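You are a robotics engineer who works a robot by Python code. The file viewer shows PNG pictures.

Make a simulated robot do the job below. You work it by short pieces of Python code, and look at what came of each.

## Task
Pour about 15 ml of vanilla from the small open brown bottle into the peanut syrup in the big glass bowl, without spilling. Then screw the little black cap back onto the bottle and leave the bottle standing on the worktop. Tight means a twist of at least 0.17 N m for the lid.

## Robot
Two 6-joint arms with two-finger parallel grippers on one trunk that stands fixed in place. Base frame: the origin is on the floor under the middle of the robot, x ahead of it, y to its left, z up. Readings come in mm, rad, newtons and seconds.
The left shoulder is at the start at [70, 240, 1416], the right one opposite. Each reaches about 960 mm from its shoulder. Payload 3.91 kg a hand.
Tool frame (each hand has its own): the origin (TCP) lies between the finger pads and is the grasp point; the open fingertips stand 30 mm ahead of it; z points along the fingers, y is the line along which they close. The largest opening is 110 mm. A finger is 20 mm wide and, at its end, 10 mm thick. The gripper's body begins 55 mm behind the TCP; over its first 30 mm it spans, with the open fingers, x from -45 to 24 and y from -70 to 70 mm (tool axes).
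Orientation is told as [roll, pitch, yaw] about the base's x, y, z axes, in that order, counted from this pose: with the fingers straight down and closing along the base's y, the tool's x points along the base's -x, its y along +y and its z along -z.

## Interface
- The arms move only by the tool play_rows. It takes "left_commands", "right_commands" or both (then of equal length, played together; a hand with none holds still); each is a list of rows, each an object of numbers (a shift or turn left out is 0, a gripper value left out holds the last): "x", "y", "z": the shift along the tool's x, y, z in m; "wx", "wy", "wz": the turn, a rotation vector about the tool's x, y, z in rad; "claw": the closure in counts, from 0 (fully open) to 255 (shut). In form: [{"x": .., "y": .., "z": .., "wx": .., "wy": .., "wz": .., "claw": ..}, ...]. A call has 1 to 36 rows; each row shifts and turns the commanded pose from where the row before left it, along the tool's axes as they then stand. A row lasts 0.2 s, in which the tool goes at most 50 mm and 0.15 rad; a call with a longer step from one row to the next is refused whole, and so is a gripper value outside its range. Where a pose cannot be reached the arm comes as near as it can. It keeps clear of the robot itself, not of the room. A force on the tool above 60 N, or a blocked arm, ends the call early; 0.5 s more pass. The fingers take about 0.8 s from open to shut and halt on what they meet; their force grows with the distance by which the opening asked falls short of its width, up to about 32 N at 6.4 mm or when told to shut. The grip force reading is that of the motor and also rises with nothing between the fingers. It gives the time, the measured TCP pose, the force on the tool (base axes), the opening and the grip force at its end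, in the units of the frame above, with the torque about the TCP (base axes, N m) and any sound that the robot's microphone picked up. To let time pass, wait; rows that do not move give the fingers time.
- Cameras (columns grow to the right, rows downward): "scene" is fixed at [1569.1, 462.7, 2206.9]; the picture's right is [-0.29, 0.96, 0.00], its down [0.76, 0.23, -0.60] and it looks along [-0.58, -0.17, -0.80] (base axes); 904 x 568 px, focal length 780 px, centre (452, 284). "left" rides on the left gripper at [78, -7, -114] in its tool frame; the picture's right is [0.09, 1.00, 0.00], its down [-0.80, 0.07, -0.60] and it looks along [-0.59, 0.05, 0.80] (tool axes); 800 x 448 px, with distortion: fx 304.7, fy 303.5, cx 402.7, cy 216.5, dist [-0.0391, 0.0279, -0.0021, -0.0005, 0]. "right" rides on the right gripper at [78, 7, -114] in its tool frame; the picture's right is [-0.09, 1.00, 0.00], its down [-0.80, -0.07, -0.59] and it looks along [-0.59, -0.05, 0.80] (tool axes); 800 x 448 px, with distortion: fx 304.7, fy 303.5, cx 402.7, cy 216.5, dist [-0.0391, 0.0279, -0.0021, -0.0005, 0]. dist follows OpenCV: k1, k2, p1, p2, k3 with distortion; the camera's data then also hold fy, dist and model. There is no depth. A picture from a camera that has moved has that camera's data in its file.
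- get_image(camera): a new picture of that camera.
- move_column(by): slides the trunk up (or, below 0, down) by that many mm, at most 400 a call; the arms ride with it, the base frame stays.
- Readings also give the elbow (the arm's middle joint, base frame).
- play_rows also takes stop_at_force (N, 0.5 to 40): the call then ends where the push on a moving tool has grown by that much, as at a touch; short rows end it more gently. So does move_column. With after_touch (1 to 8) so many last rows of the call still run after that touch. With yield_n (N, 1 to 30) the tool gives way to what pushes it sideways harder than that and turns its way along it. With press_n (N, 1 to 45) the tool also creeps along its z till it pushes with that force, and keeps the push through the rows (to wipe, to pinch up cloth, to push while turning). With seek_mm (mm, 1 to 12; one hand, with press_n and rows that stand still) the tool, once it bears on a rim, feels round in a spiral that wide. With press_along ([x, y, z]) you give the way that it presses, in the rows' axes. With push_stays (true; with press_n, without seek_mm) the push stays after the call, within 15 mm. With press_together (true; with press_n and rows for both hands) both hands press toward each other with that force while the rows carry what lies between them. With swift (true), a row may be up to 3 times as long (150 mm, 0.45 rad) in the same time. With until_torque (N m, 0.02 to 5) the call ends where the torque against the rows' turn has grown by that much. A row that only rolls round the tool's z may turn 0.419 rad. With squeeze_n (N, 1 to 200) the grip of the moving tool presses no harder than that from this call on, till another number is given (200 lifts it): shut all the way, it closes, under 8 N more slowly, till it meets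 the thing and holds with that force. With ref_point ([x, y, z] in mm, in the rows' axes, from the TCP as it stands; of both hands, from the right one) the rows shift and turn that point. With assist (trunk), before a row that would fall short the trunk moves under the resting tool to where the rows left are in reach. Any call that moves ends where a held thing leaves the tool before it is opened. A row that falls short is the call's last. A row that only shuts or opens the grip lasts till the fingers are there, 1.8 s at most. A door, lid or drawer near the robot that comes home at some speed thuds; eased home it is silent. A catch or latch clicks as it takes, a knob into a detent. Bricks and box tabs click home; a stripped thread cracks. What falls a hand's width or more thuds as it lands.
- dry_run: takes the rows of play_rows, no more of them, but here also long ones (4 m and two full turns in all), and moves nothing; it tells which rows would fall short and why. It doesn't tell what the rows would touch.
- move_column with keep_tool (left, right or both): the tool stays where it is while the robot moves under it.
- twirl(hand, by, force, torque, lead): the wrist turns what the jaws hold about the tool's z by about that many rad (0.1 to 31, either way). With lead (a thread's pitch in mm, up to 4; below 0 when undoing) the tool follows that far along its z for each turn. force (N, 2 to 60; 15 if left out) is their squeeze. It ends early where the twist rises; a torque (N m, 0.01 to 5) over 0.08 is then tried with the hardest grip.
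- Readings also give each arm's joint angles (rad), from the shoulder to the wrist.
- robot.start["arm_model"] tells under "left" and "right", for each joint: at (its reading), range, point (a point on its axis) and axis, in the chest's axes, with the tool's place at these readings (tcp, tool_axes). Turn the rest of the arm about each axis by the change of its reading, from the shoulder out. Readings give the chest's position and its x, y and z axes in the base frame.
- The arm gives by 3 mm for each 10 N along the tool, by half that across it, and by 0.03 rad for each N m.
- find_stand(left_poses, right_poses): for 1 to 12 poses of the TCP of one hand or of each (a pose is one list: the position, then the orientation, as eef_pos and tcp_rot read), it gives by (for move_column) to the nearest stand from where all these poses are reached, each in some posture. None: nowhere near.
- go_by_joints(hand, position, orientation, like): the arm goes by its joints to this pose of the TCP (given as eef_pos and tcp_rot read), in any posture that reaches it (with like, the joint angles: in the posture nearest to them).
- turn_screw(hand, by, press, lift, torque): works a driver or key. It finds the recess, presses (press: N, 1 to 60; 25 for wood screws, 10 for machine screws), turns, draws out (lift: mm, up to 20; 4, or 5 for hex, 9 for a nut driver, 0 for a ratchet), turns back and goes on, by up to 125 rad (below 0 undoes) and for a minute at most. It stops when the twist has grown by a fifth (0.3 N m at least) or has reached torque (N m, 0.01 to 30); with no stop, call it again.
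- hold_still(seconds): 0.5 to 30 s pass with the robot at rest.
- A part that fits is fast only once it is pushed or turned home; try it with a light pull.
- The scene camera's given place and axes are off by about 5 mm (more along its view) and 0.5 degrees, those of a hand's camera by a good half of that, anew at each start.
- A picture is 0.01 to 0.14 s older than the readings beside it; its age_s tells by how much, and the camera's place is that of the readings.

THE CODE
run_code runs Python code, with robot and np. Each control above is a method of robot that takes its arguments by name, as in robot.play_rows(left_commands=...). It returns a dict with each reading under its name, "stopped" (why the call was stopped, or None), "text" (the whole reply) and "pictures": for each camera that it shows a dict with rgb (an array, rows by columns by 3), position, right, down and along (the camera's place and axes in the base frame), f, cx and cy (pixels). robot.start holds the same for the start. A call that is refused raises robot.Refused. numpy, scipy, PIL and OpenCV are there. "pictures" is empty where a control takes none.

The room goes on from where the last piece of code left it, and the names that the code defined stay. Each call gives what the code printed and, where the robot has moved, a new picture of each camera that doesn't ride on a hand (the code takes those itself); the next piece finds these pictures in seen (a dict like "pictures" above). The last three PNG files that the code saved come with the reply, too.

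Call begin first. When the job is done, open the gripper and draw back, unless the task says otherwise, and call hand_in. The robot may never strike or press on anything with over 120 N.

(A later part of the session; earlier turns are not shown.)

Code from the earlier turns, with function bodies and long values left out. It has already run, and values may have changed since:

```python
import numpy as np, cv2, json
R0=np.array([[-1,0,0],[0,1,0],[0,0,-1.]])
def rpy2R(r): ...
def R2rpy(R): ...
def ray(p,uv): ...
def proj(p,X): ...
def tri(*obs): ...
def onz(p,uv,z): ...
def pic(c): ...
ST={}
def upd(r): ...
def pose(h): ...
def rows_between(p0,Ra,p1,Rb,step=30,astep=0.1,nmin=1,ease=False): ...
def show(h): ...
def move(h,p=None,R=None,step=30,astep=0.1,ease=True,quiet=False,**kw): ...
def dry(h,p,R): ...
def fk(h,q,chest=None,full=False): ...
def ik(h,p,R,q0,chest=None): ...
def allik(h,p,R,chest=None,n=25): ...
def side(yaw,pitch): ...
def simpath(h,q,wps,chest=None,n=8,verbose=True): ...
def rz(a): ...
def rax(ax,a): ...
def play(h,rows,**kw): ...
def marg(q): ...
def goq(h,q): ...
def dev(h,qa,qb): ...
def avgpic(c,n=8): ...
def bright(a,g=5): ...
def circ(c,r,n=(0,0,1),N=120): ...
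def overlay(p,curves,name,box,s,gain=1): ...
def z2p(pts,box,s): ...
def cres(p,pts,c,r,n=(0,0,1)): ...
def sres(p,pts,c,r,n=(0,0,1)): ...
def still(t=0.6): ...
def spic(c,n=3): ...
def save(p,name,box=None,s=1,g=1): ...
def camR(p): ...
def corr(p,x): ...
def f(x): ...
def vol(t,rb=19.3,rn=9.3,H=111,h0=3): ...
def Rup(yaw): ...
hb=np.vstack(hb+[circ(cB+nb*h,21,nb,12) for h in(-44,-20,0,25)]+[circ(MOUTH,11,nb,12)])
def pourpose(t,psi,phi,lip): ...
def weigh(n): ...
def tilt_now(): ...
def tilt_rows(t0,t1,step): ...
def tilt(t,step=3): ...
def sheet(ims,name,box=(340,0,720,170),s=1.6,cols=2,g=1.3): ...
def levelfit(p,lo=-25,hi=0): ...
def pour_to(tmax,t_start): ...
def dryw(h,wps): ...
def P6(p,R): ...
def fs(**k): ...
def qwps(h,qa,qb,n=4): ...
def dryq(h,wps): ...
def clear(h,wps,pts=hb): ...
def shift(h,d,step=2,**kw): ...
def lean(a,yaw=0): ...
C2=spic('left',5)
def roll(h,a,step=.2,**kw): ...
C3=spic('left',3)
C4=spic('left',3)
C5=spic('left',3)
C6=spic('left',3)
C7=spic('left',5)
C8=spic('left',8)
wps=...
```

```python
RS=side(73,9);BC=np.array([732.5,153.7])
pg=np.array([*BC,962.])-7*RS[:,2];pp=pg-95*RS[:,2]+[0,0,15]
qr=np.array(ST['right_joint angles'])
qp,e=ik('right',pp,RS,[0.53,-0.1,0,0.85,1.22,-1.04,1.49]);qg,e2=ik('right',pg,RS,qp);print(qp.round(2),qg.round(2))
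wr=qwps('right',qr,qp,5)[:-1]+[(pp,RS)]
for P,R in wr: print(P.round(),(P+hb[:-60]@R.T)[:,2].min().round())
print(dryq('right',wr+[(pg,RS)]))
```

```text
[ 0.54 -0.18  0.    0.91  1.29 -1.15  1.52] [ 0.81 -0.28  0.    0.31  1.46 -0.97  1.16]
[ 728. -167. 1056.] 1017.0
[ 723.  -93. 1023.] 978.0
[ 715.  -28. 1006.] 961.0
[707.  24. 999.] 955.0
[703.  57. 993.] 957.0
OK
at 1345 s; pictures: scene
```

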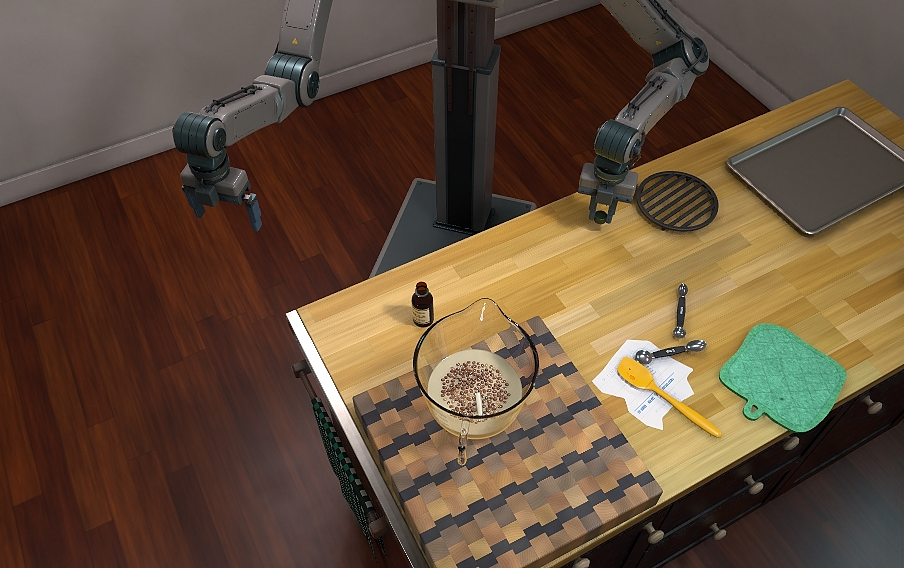

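```python
for P,R in wr: move('right',P,R,step=25,astep=.1)
D1=spic('right',5);show('right')
overlay(D1,[circ([*BC,1023],10),circ([*BC,912],20)],'a.png',(300,0,500,240),4,2);save(D1,'r.png')
```

```text
right t 1346.4 pos [728.1, -167.3, 1054.8] rot [0.273, 0.01, -0.203] F [0.2, -0.5, 0.0] T [-0.02, -0.01, 0.01] w 110.0 gf 0.0 q [0.773, -0.035, 0.0, 1.148, 0.257, -1.857, 0.309] stop None
right t 1348.5 pos [723.3, -94.9, 1025.1] rot [0.555, 0.188, -0.425] F [0.2, 0.7, -0.6] T [0.0, -0.02, -0.02] w 110.0 gf 0.1 q [0.709, -0.07, 0.0, 1.103, 0.524, -1.681, 0.614] stop None
right t 1351.0 pos [712.4, -27.3, 1006.8] rot [0.736, 0.518, -0.635] F [0.2, -0.2, 1.3] T [0.02, 0.06, -0.02] w 110.0 gf 0.2 q [0.646, -0.112, 0.0, 1.059, 0.764, -1.513, 0.929] stop None
right t 1353.0 pos [709.6, 23.1, 998.9] rot [0.801, 0.966, -0.855] F [-0.2, 0.3, 0.4] T [0.01, 0.01, -0.02] w 110.0 gf 0.1 q [0.595, -0.145, 0.0, 0.984, 1.031, -1.335, 1.227] stop None
right t 1354.9 pos [700.9, 56.9, 993.6] rot [0.013, 1.414, -1.86] F [0.8, -0.1, -0.8] T [-0.01, -0.01, 0.01] w 110.0 gf 0.1 q [0.522, -0.185, 0.0, 0.953, 1.279, -1.155, 1.539] stop None
right t 1355.5 pos [701.0, 57.0, 993.6] rot [0.013, 1.414, -1.86] F [0.8, 0.2, 0.4] T [0.02, 0.02, 0.03] w 110.0 gf 0.1 q [0.522, -0.185, 0.0, 0.955, 1.279, -1.155, 1.539] stop None
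at 1355 s; pictures: scene, a.png, r.png
```

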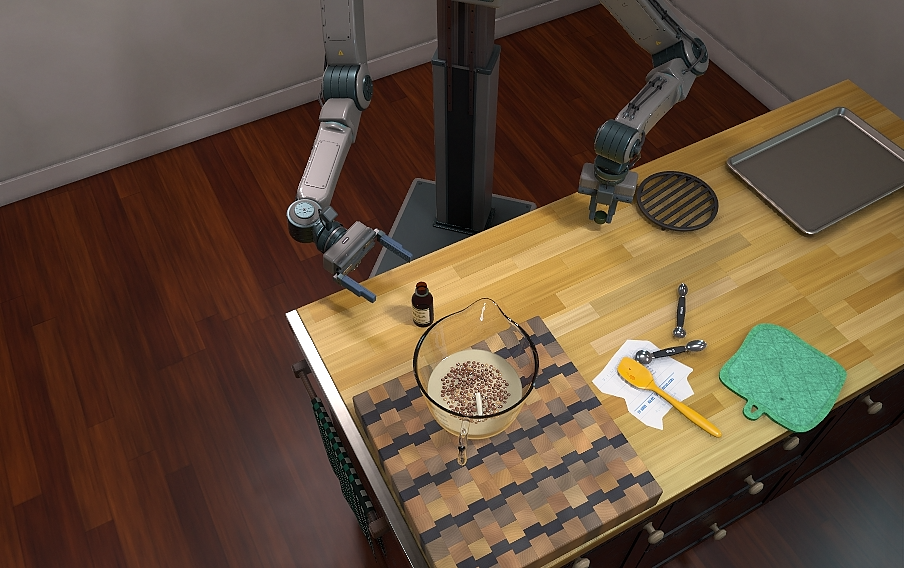

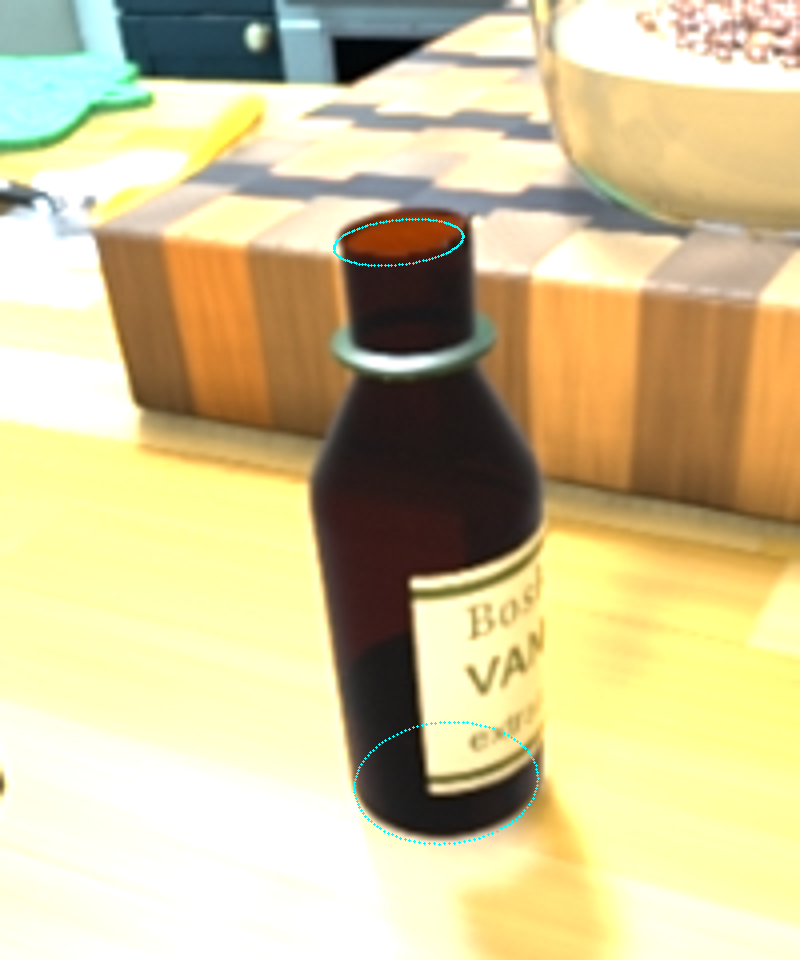

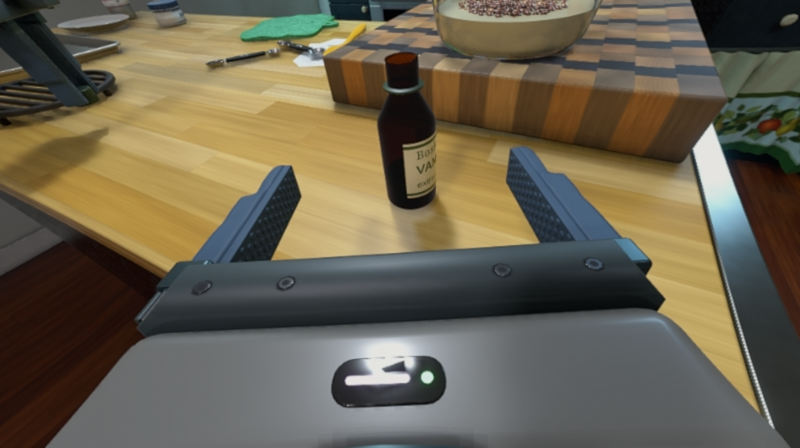

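```python
move('right',pg,RS,step=10,stop_at_force=4)
play('right',[dict(claw=125)])
D2=spic('right',5);show('right');save(D2,'a.png',(280,0,520,270),4,1.6)
```

```text
right t 1361.0 pos [730.8, 148.4, 962.8] rot [-0.01, 1.419, -1.874] F [0.9, -0.1, -0.3] T [0.0, -0.03, 0.02] w 110.0 gf 0.1 q [0.782, -0.278, 0.0, 0.368, 1.44, -0.986, 1.197] stop None
right t 1362.5 pos [729.0, 147.6, 964.5] rot [-0.019, 1.417, -1.882] F [0.3, -0.6, -0.1] T [0.0, 0.02, 0.03] w 55.6 gf 0.0 q [0.78, -0.278, 0.0, 0.374, 1.435, -0.986, 1.204] stop None
at 1363 s; pictures: scene, a.png
```

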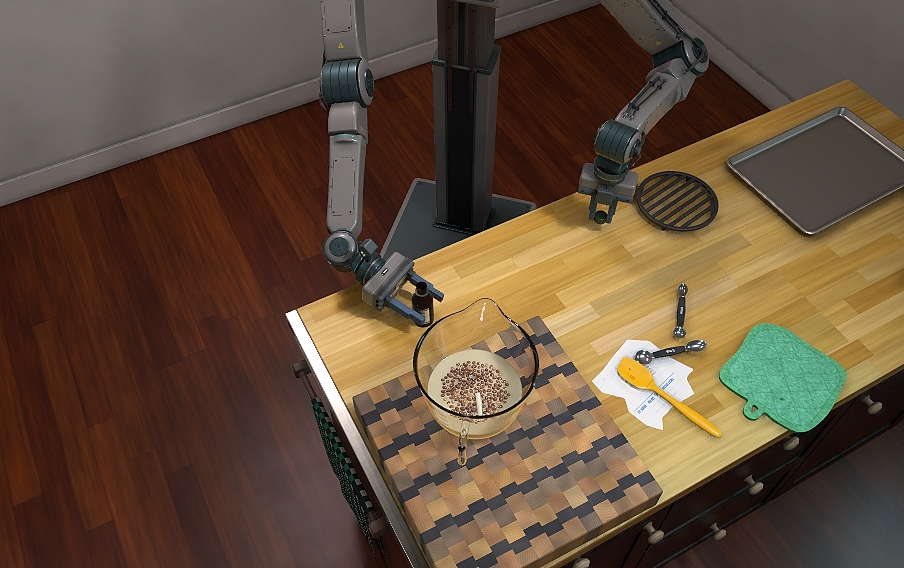

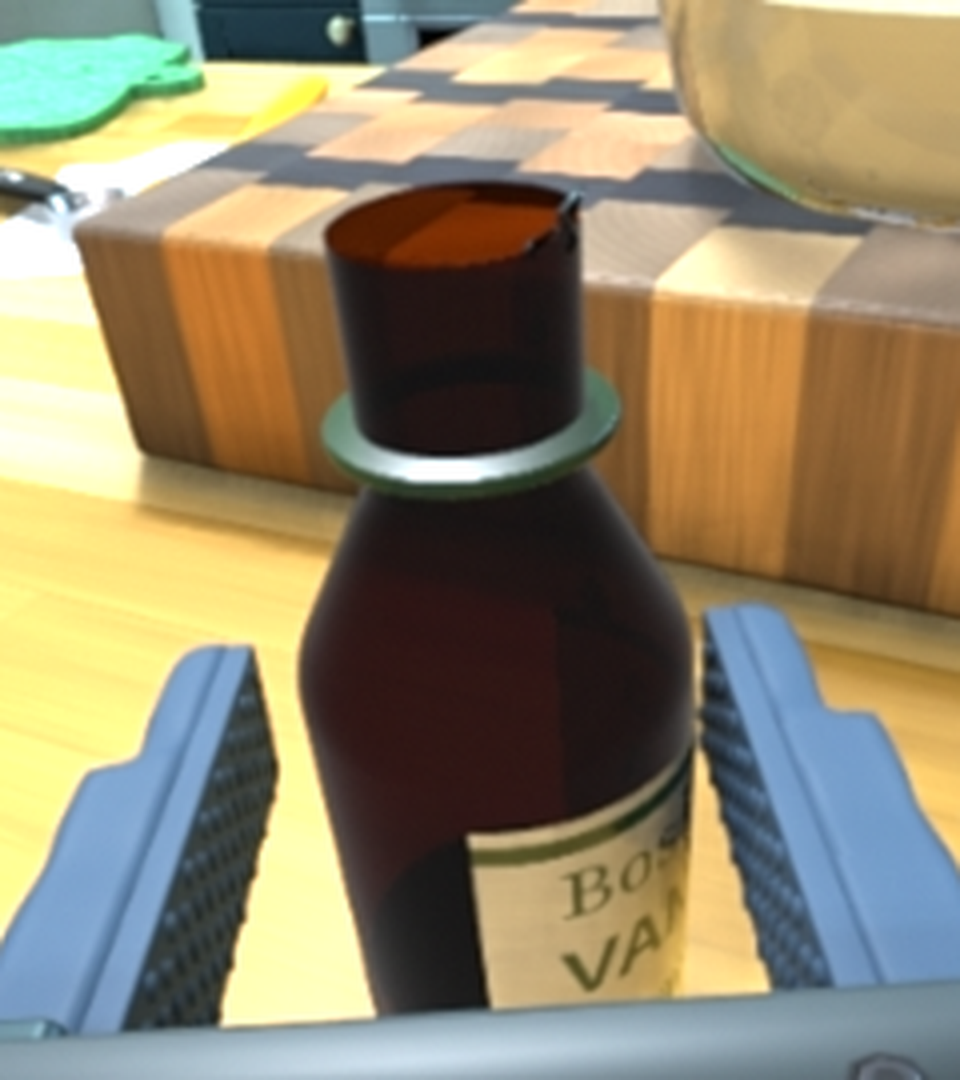

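```python
play('right',[dict(y=0.0012),dict(y=0.0012)]);D3=spic('right',3)
play('right',[dict(claw=c) for c in (138,146,152,156,160,164,168,172,178,190,255)],squeeze_n=15)
play('right',[dict(claw=255)]*2,squeeze_n=200);r=still(2);print(r['right_mean force'])
D4=spic('right',5);show('right')
sheet([('open',D3),('shut',D4)],'a.png',box=(300,0,500,270),s=3,g=1.6)
```

```text
[-0.78, 0.62, 1.12]
right t 1370.6 pos [732.1, 147.1, 963.0] rot [-0.014, 1.418, -1.879] F [0.3, 0.6, 1.5] T [0.02, -0.01, 0.01] w 40.3 gf 31.3 q [0.808, -0.276, 0.0, 0.321, 1.459, -0.984, 1.173] stop None
at 1371 s; pictures: scene, a.png
```

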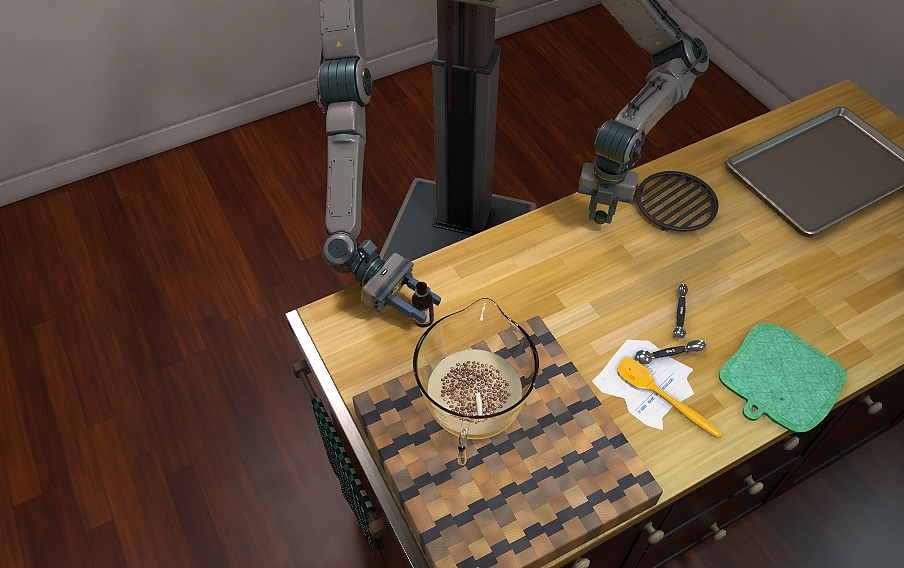

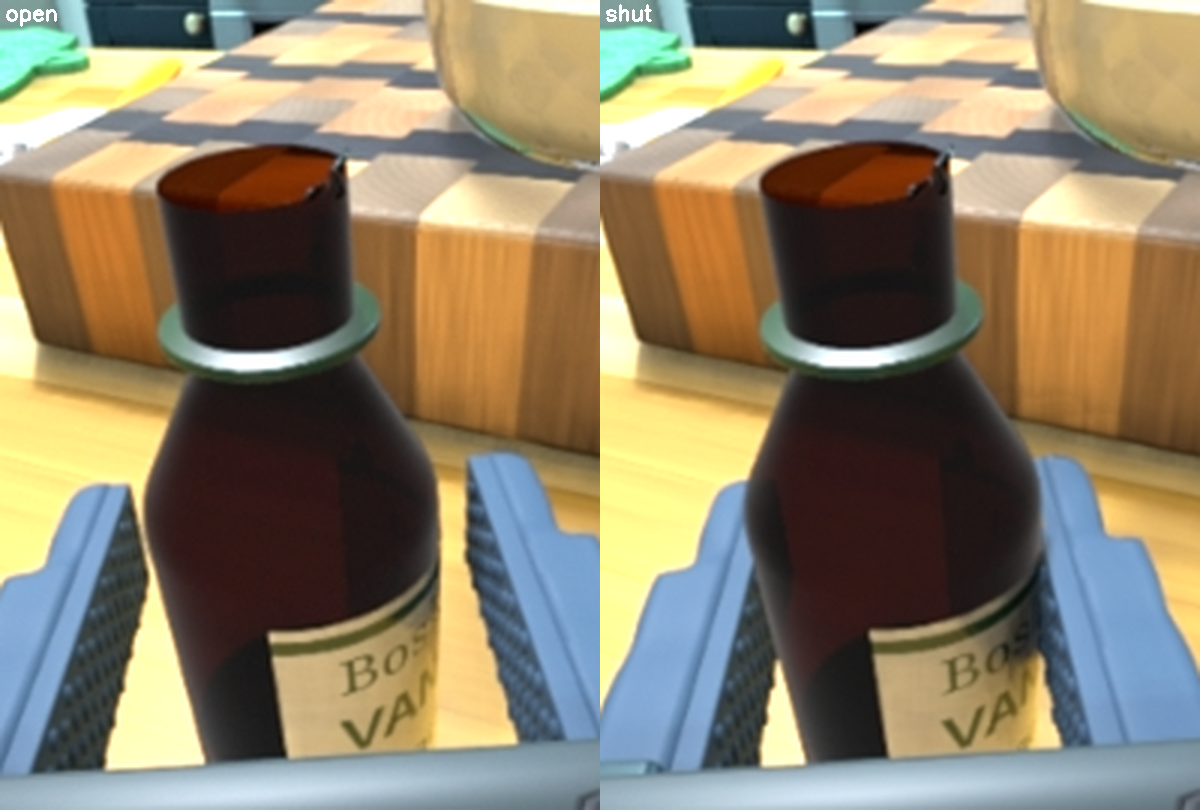

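```python
wps=[([470,400,1030],lean(12)),([600,270,1085],lean(19)),([690,172,1095],lean(9)),([732,153.5,1082],R0),([732,153.5,1068],R0)]
d=dryq('left',wps);print(d)
if d=='OK':
    for p,R in wps: move('left',p,R,step=20 if p[0]<700 else 10)
    E1=spic('left',4);E2=spic('right',4);show('left')
    save(E1,'a.png',(340,100,460,240),7,2);save(E2,'b.png',(320,0,480,150),6,2)
```

```text
OK
left t 1372.5 pos [471.2, 401.7, 1030.3] rot [-0.003, -0.214, 0.008] F [-0.1, -0.6, -0.1] T [-0.05, 0.02, -0.01] w 25.3 gf 29.9 q [0.038, 0.648, 0.0, 2.04, 0.651, -1.77, 0.288] stop None
left t 1375.9 pos [600.4, 268.1, 1083.8] rot [0.001, -0.326, -0.006] F [0.3, 0.0, -0.1] T [-0.03, -0.01, 0.03] w 25.3 gf 30.2 q [0.403, 0.084, 0.0, 1.874, 0.089, -1.948, 0.023] stop None
left t 1378.0 pos [690.5, 171.3, 1093.3] rot [0.003, -0.161, -0.004] F [0.8, -0.9, 0.0] T [0.03, -0.02, 0.01] w 25.3 gf 30.3 q [0.674, -0.147, 0.0, 1.45, -0.141, -1.963, 0.016] stop None
left t 1379.8 pos [730.0, 154.3, 1083.0] rot [-0.001, -0.003, -0.003] F [-0.2, 0.3, -0.9] T [0.0, -0.01, 0.02] w 25.3 gf 30.4 q [0.84, -0.147, 0.0, 1.11, -0.105, -1.948, 0.068] stop None
left t 1380.8 pos [732.9, 153.7, 1068.0] rot [-0.006, 0.006, 0.006] F [-0.8, -0.3, -0.4] T [-0.01, -0.02, -0.02] w 25.3 gf 30.5 q [0.838, -0.145, 0.0, 1.073, -0.098, -1.916, 0.082] stop None
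left t 1382.0 pos [732.9, 153.8, 1067.8] rot [-0.006, 0.006, 0.006] F [-1.1, 0.2, -0.4] T [0.01, -0.04, 0.04] w 25.3 gf 30.9 q [0.838, -0.145, 0.0, 1.073, -0.098, -1.916, 0.082] stop None
at 1382 s; pictures: scene, a.png, b.png
```

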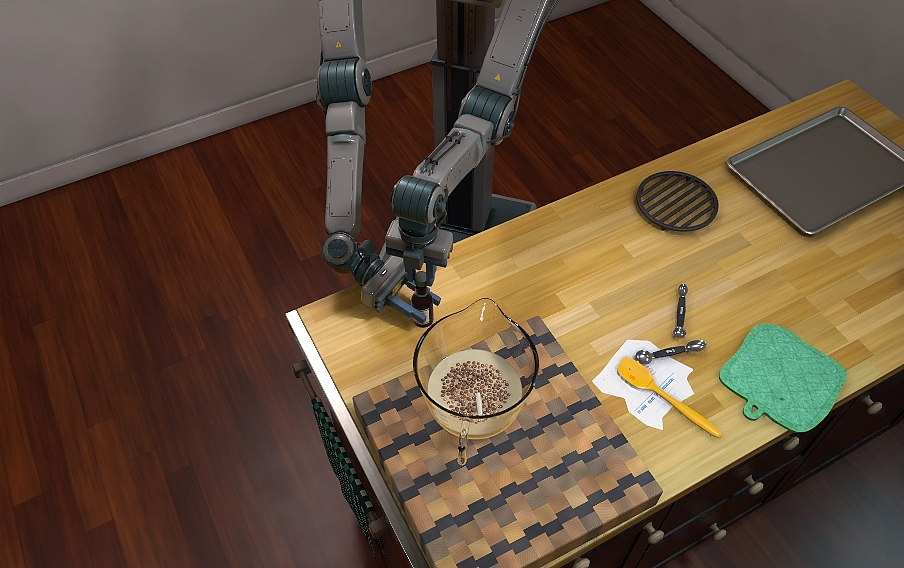

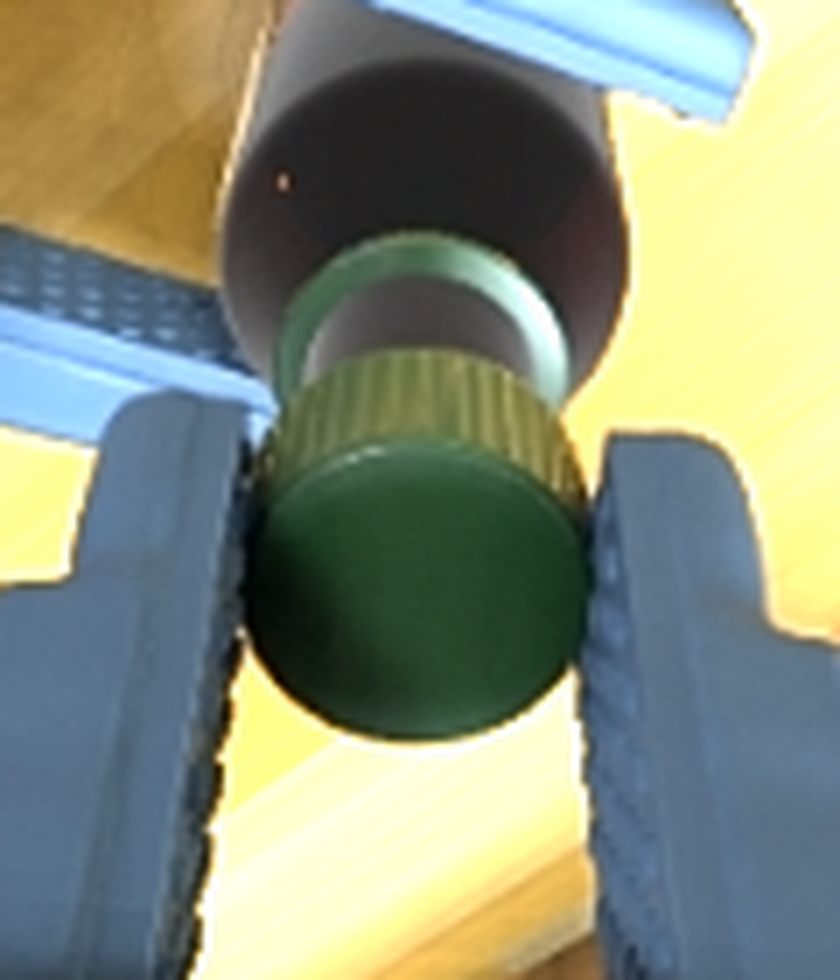

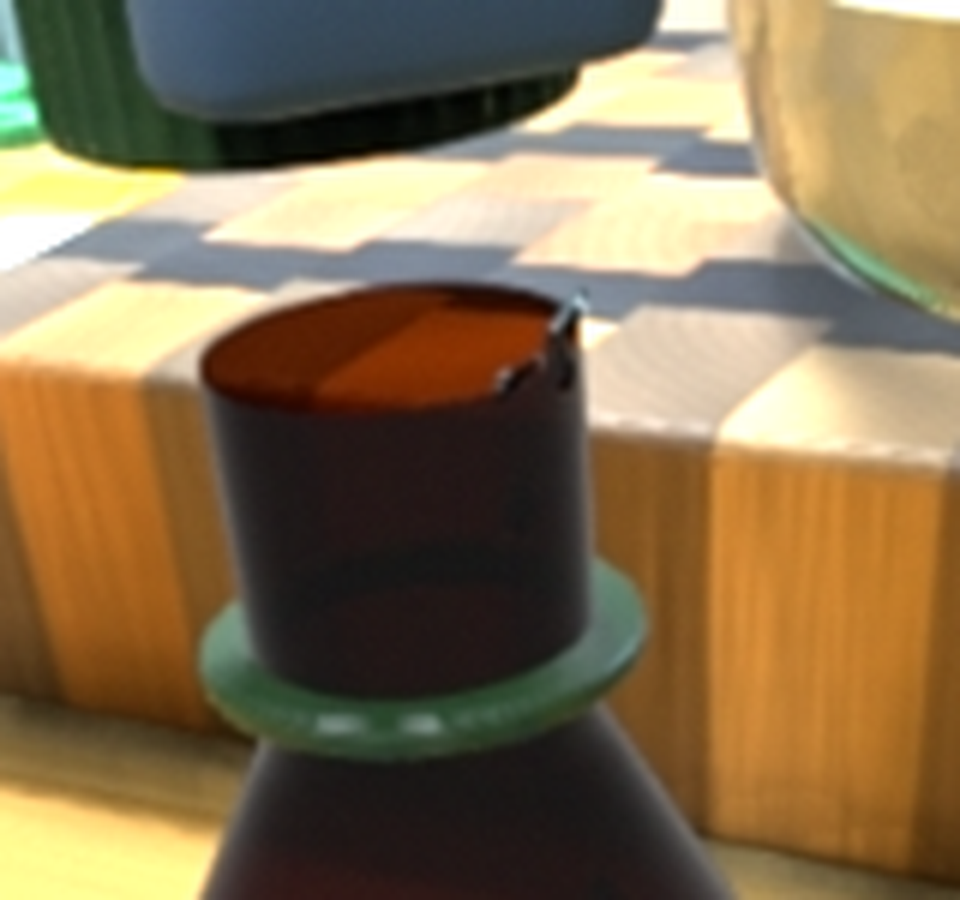

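```python
shift('left',[2.5,-0.2,-3],step=2)
roll('left',-2.65)
E1=spic('left',4);E2=spic('right',4);show('left')
save(E1,'a.png',(340,100,460,240),7,2);save(E2,'b.png',(320,0,480,150),6,2)
```

```text
left t 1382.7 pos [735.5, 153.0, 1065.6] rot [-0.006, 0.006, 0.006] F [-0.1, 0.1, -0.1] T [0.0, -0.01, -0.03] w 25.3 gf 30.7 q [0.843, -0.143, 0.0, 1.056, -0.096, -1.904, 0.082] stop None
left t 1387.1 pos [735.3, 153.3, 1065.5] rot [0.005, -0.004, 2.655] F [0.4, -0.4, 0.0] T [0.01, -0.04, 0.0] w 25.3 gf 30.3 q [0.843, -0.145, 0.0, 1.054, -0.098, -1.901, 2.73] stop None
at 1387 s; pictures: scene, a.png, b.png
```

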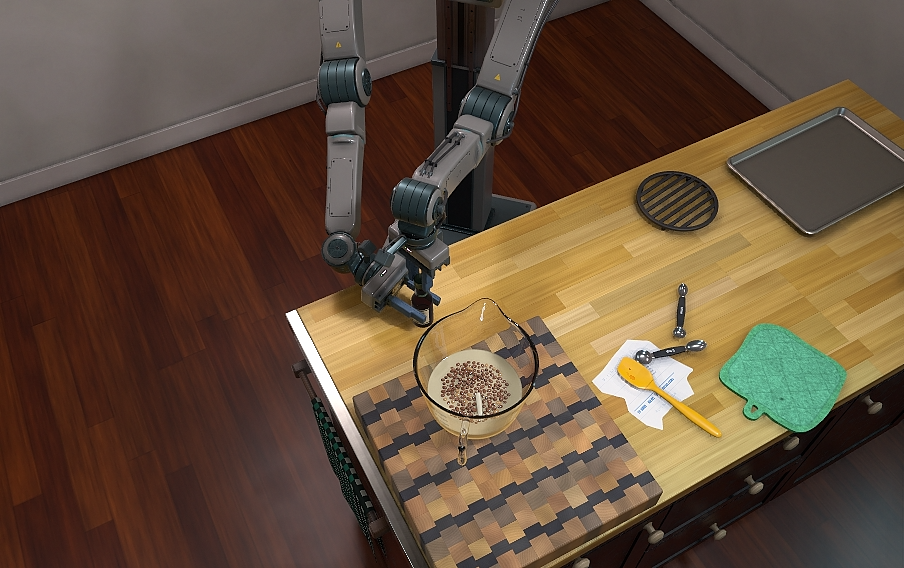

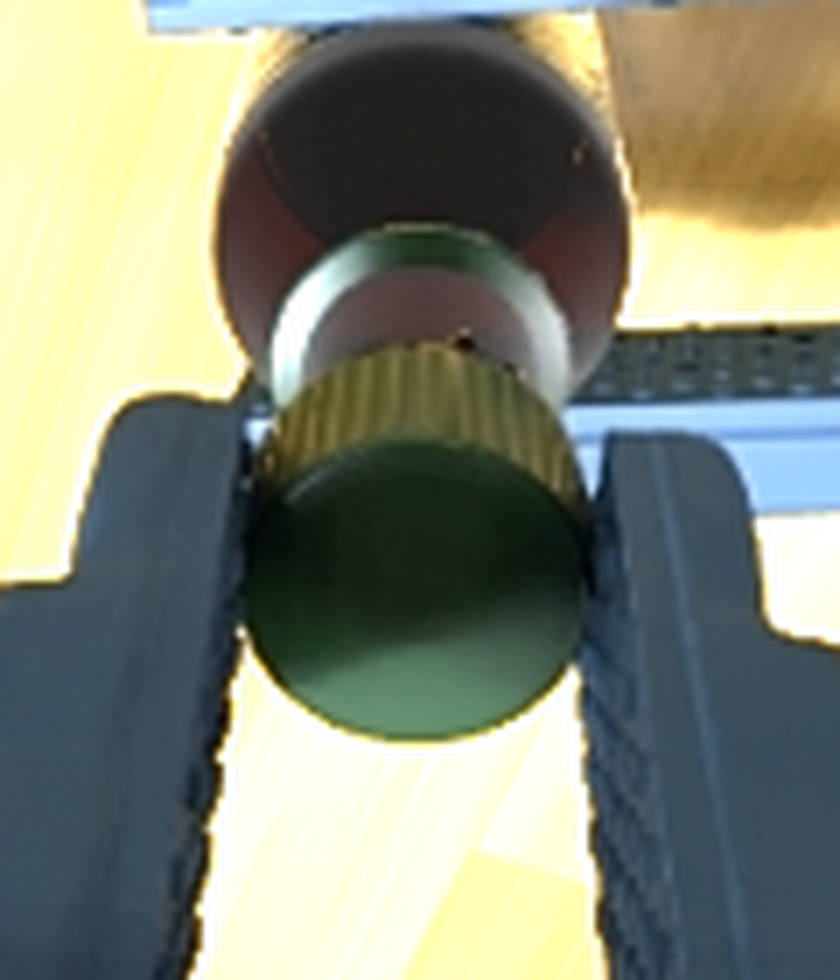

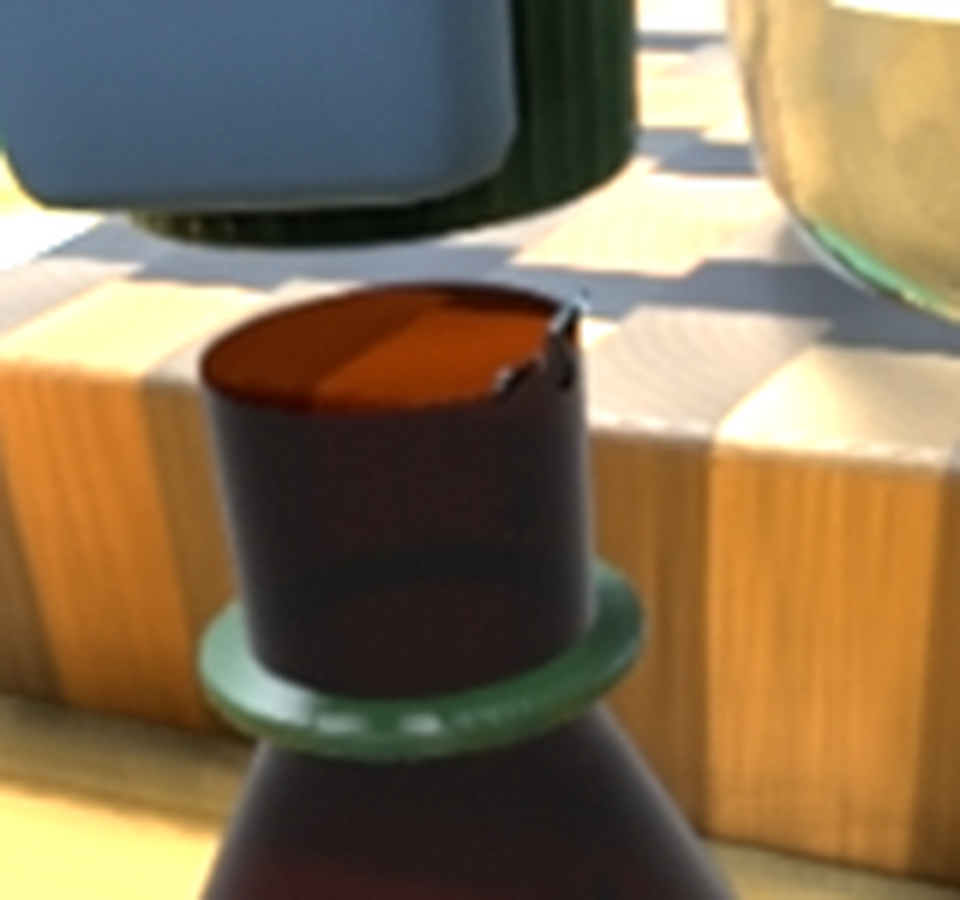

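```python
r=play('left',[dict(z=0.001)]*26,stop_at_force=4);show('left');show('right')
r=still(2);print(r['left_mean force'],r['right_mean force'])
E1=spic('left',3);E2=spic('right',3);show('left')
save(E1,'a.png',(340,100,460,240),5,2);save(E2,'b.png',(300,0,500,170),5,2)
```

```text
STOPPED stopped in row 22 (left hand): the force on the tool changed by as much as was asked; the commanded pose now lies on the row's line, as far along as the tool got
left t 1391.9 pos [735.1, 152.5, 1047.1] rot [0.005, -0.003, 2.655] F [-1.5, 0.1, 1.6] T [0.02, 0.0, -0.04] w 25.3 gf 30.7 q [0.829, -0.141, 0.0, 1.031, -0.096, -1.864, 2.731] stop stopped in row 22 (left hand): the force on the tool changed by as much as was asked; the commanded pose now lies on the row's line, as far along as the tool got
right t 1391.9 pos [733.5, 147.2, 963.4] rot [-0.019, 1.417, -1.88] F [1.2, 0.6, 1.5] T [-0.03, -0.03, 0.01] w 40.3 gf 31.1 q [0.803, -0.278, 0.0, 0.333, 1.45, -0.983, 1.182] stop stopped in row 22 (left hand): the force on the tool changed by as much as was asked; the commanded pose now lies on the row's line, as far along as the tool got
[-1.16, 0.07, 1.04] [1.89, 0.08, 1.81]
left t 1395.1 pos [735.0, 152.5, 1047.1] rot [0.005, -0.004, 2.655] F [-1.2, 0.1, 1.7] T [0.0, 0.01, -0.01] w 25.3 gf 30.3 q [0.829, -0.141, 0.0, 1.031, -0.096, -1.864, 2.731] stop None
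at 1395 s; pictures: scene, a.png, b.png
```

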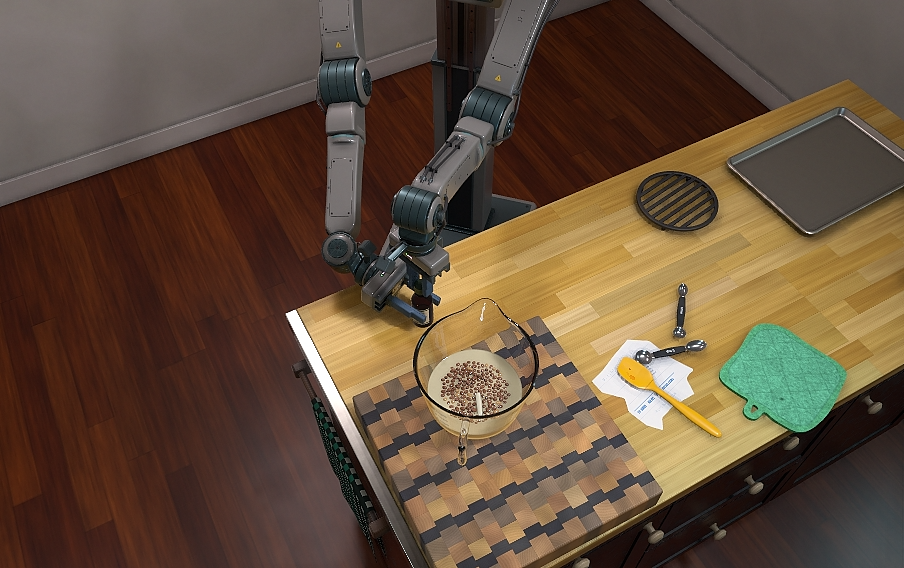

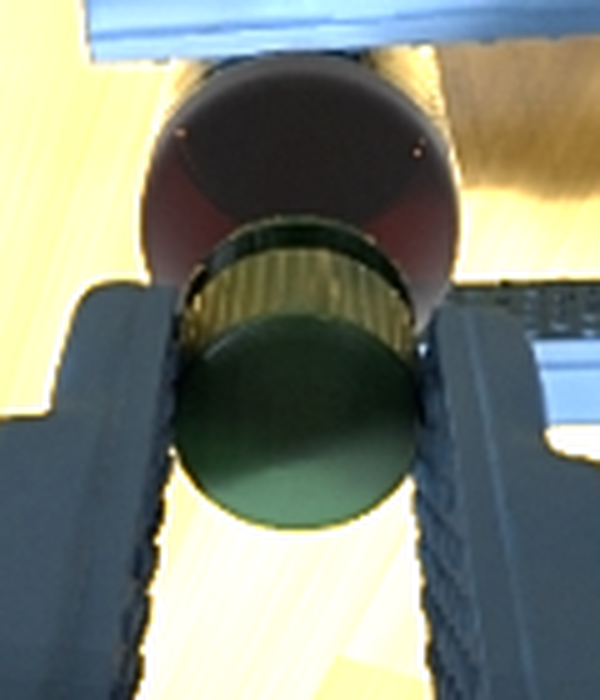

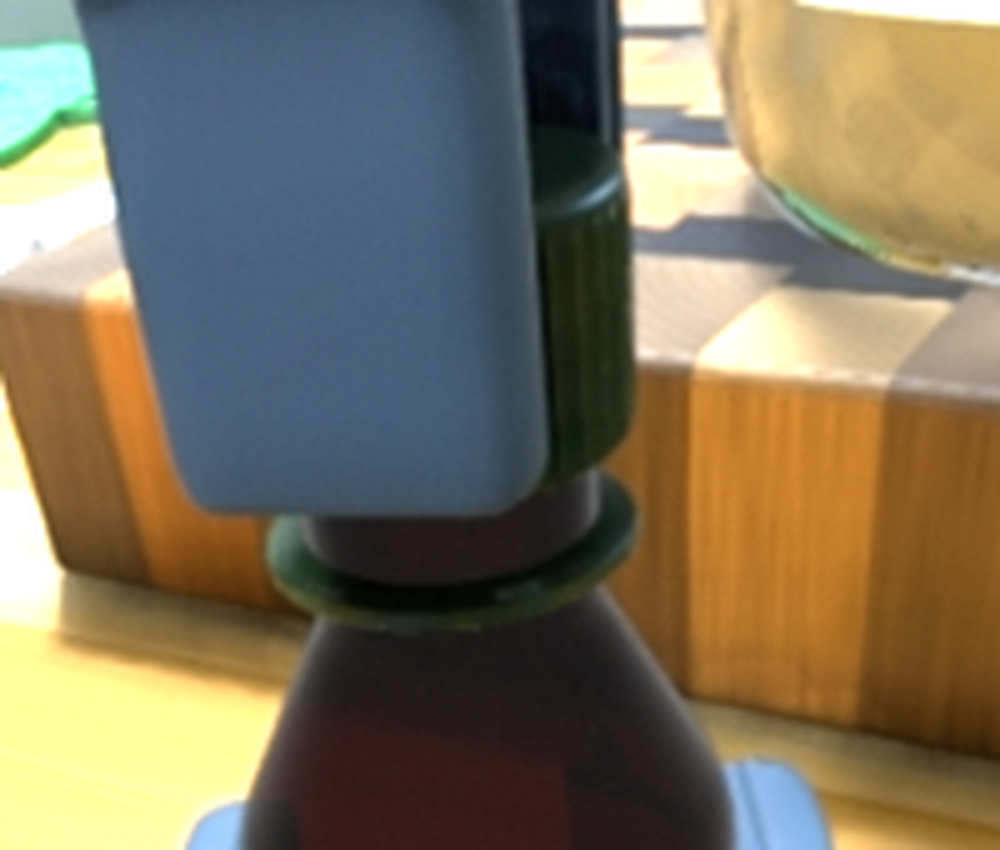

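```python
def tq(n=12):
    T=[];Tr=[]
    for i in range(n):
        r=still(0.5);T.append(r['left_ft_torque'][2]);Tr.append(r['right_ft_torque'][2])
    return round(float(np.mean(T)),3),round(float(np.mean(Tr)),3)
for k in range(2):
    r=play('left',[dict(wz=0.07)]*20,press_n=5,until_torque=0.09);show('left');print('R',ST['right_ft_force'],ST['right_ft_torque'])
    if r['stopped']: break
print(r['text'])
E2=spic('right',3);save(E2,'b.png',(300,0,500,270),4,2)
```

```text
left t 1399.6 pos [736.7, 153.7, 1046.4] rot [0.006, 0.002, 1.262] F [-0.9, -0.3, 2.3] T [-0.02, 0.02, 0.05] w 25.3 gf 30.2 q [0.831, -0.143, 0.0, 1.025, -0.099, -1.864, 1.339] stop None
R [2.0, 1.2, 1.6] [0.0, 0.03, -0.05]
left t 1404.1 pos [735.0, 152.4, 1046.5] rot [0.002, 0.008, -0.141] F [-1.7, 0.3, 4.5] T [0.02, 0.0, 0.03] w 25.3 gf 30.0 q [0.829, -0.145, 0.0, 1.025, -0.105, -1.861, -0.065] stop None
R [2.1, 0.3, 0.4] [0.02, 0.0, -0.01]
clock: 1404.1
left_eef_pos: [735.0, 152.4, 1046.5]
left_tcp_rot: [0.002, 0.008, -0.141]
left_ft_force: [-1.7, 0.3, 4.5]
left_ft_torque: [0.02, 0.0, 0.03]
left_grip_width: 25.3
left_gripper_force: 30.0
left_joint angles: [0.829, -0.145, 0.0, 1.025, -0.105, -1.861, -0.065]
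left_elbow: [383.2, 180.4, 1157.1]
right_eef_pos: [733.3, 147.2, 963.4]
right_tcp_rot: [-0.021, 1.417, -1.886]
right_ft_force: [2.1, 0.3, 0.4]
right_ft_torque: [0.02, 0.0, -0.01]
right_grip_width: 40.3
right_gripper_force: 31.5
right_joint angles: [0.803, -0.278, 0.0, 0.332, 1.452, -0.983, 1.182]
right_elbow: [366.5, -129.1, 1155.6]
left joints allow a turn about the tool's z of: [2.793, -2.967]
trunk travel left (down, up): [-911.0, 29.0]
chest position: [3.4, 1.1, 1414.8]
chest axes: [[1.0, 0.0, -0.0033], [0.0, 1.0, -0.0003], [0.0033, 0.0003, 1.0]]
at 1405 s; pictures: scene, b.png
```

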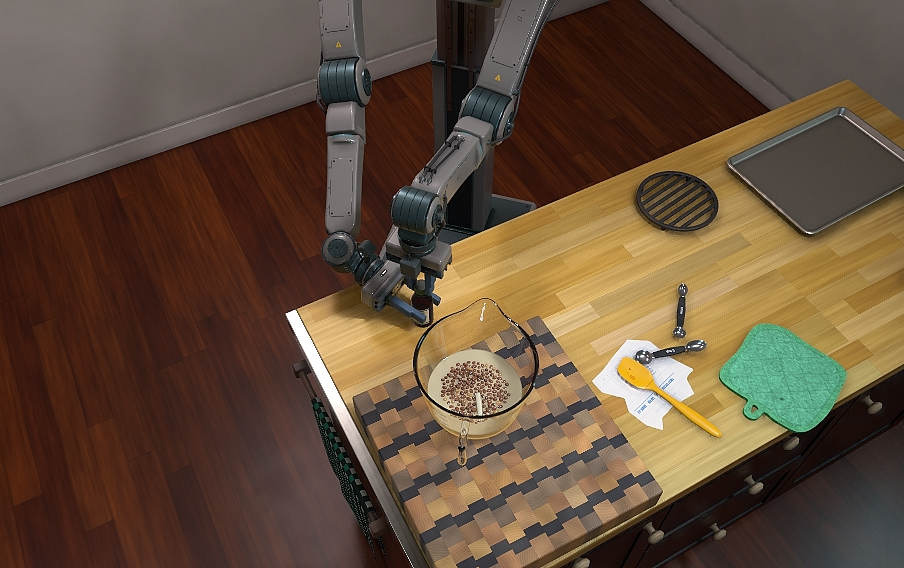

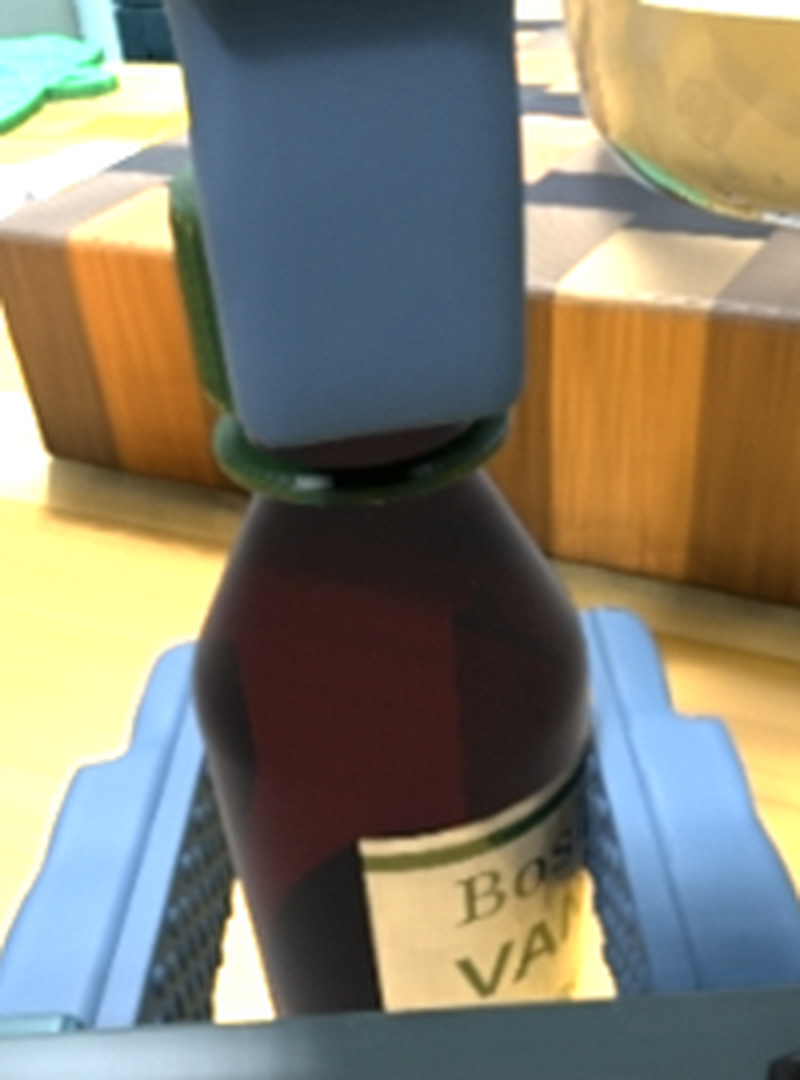

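```python
for k in range(2):
    r=play('left',[dict(wz=0.055)]*24,press_n=5,until_torque=0.09);show('left');print('R',ST['right_ft_force'],ST['right_ft_torque'])
    if r['stopped']: break
print(tq(8))
E2=spic('right',3);save(E2,'b.png',(300,0,500,270),4,2)
```

```text
left t 1410.1 pos [734.1, 152.7, 1045.1] rot [-0.002, 0.003, -1.462] F [-2.3, 0.4, 4.3] T [0.01, -0.01, 0.05] w 25.3 gf 30.8 q [0.826, -0.145, 0.0, 1.028, -0.105, -1.857, -1.386] stop None
R [1.7, -0.1, -0.1] [0.04, 0.06, -0.04]
STOPPED stopped in row 6 (left hand): the torque grew by the amount asked; the commanded pose is now the measured one
left t 1411.9 pos [734.1, 152.6, 1045.0] rot [-0.001, 0.001, -1.72] F [-0.1, 0.8, -0.3] T [-0.02, -0.02, -0.14] w 25.3 gf 30.4 q [0.826, -0.143, 0.0, 1.03, -0.105, -1.857, -1.644] stop stopped in row 6 (left hand): the torque grew by the amount asked; the commanded pose is now the measured one
R [-1.3, -1.1, 2.1] [-0.02, 0.02, 0.19]
(-0.151, 0.153)
at 1417 s; pictures: scene, b.png
```

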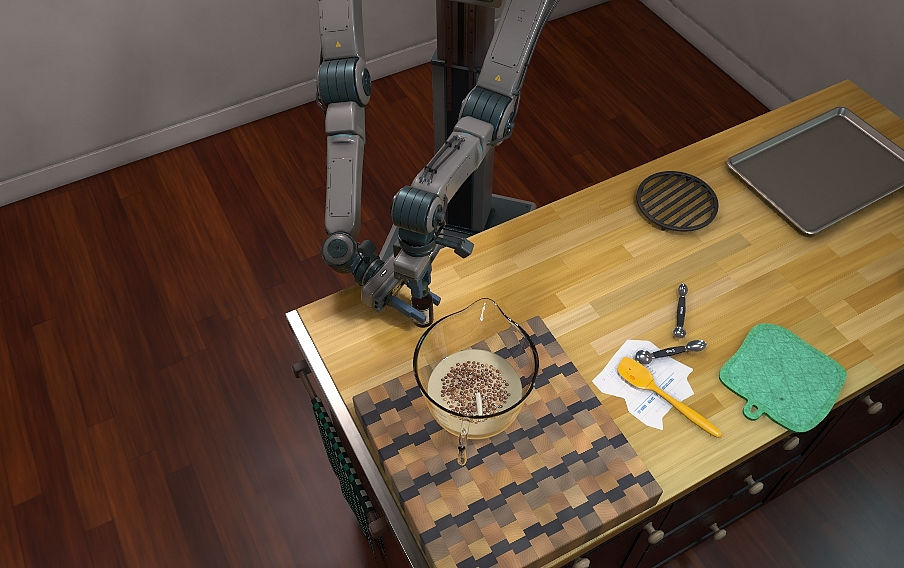

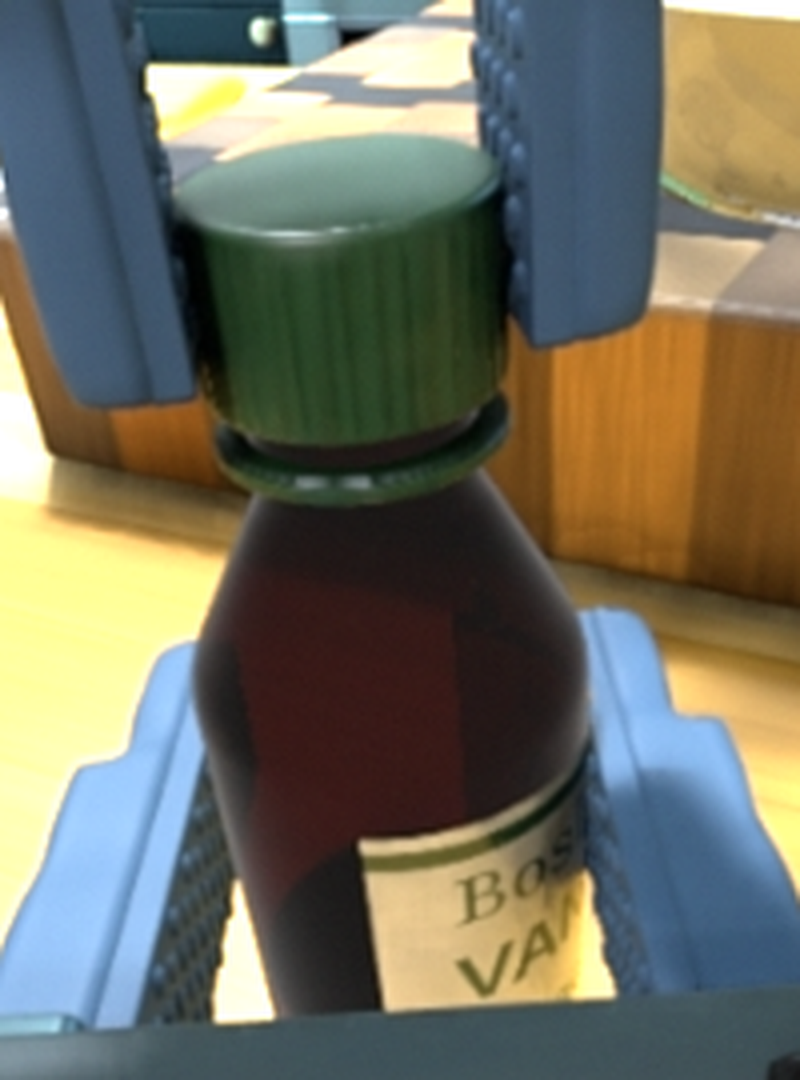

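```python
tot=0
for k in range(30):
    r=play('left',[dict(wz=0.004),dict(wz=0.004)]);tot+=0.008
    a,b=tq(3);print(round(tot,3),a,b,ST['left_tcp_rot'][2],ST['left_ft_force'],[ (k2,v) for k2,v in r.items() if 'sound' in k2 or 'hear' in k2 or 'micro' in k2])
    if (a-b)/2>0.235: break
print(tq(10));show('left')
E3=spic('right',3);save(E3,'b.png',(300,0,500,270),4,2)
```

```text
0.008 -0.083 0.093 -1.719 [0.4, 0.6, -0.7] []
0.016 0.053 -0.053 -1.724 [1.6, 0.2, 0.8] []
0.024 0.127 -0.15 -1.734 [0.4, 0.5, -1.1] []
0.032 0.137 -0.13 -1.742 [3.5, -0.3, -0.3] []
0.04 0.14 -0.143 -1.75 [2.2, 0.5, 0.6] []
0.048 0.167 -0.15 -1.758 [2.6, 0.5, 0.2] []
0.056 0.17 -0.163 -1.769 [1.9, 0.3, 0.5] []
0.064 0.18 -0.143 -1.769 [1.1, 0.3, 0.7] []
0.072 0.173 -0.153 -1.784 [2.5, 0.7, 0.4] []
0.08 0.18 -0.173 -1.788 [2.8, -0.5, -0.4] []
0.088 0.177 -0.177 -1.801 [1.8, 0.0, 0.4] []
0.096 0.173 -0.18 -1.801 [1.1, 0.6, 0.9] []
0.104 0.19 -0.2 -1.813 [3.2, 0.9, 0.2] []
0.112 0.203 -0.18 -1.818 [4.2, 0.4, 0.8] []
0.12 0.217 -0.187 -1.831 [3.1, 0.7, 1.1] []
0.128 0.22 -0.207 -1.833 [2.9, 1.1, 0.5] []
0.136 0.23 -0.2 -1.844 [3.5, 0.6, 0.6] []
0.144 0.233 -0.213 -1.852 [0.7, -0.3, 0.4] []
0.152 0.217 -0.197 -1.857 [2.5, 0.9, 0.2] []
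0.16 0.207 -0.217 -1.866 [4.0, -0.3, 0.3] []
0.168 0.25 -0.22 -1.878 [2.9, 0.6, 0.1] []
0.176 0.233 -0.203 -1.887 [4.1, 0.3, 0.5] []
0.184 0.233 -0.213 -1.887 [3.8, 0.7, 0.2] []
0.192 0.24 -0.227 -1.897 [2.7, 0.0, 0.9] []
0.2 0.24 -0.24 -1.908 [3.5, 0.8, 0.8] []
(0.249, -0.233)
left t 1475.2 pos [734.8, 152.4, 1044.6] rot [0.001, 0.0, -1.908] F [2.8, 0.4, 0.5] T [0.03, -0.11, 0.23] w 25.3 gf 30.6 q [0.824, -0.143, 0.0, 1.031, -0.099, -1.854, -1.831] stop None
at 1476 s; pictures: scene, b.png
```

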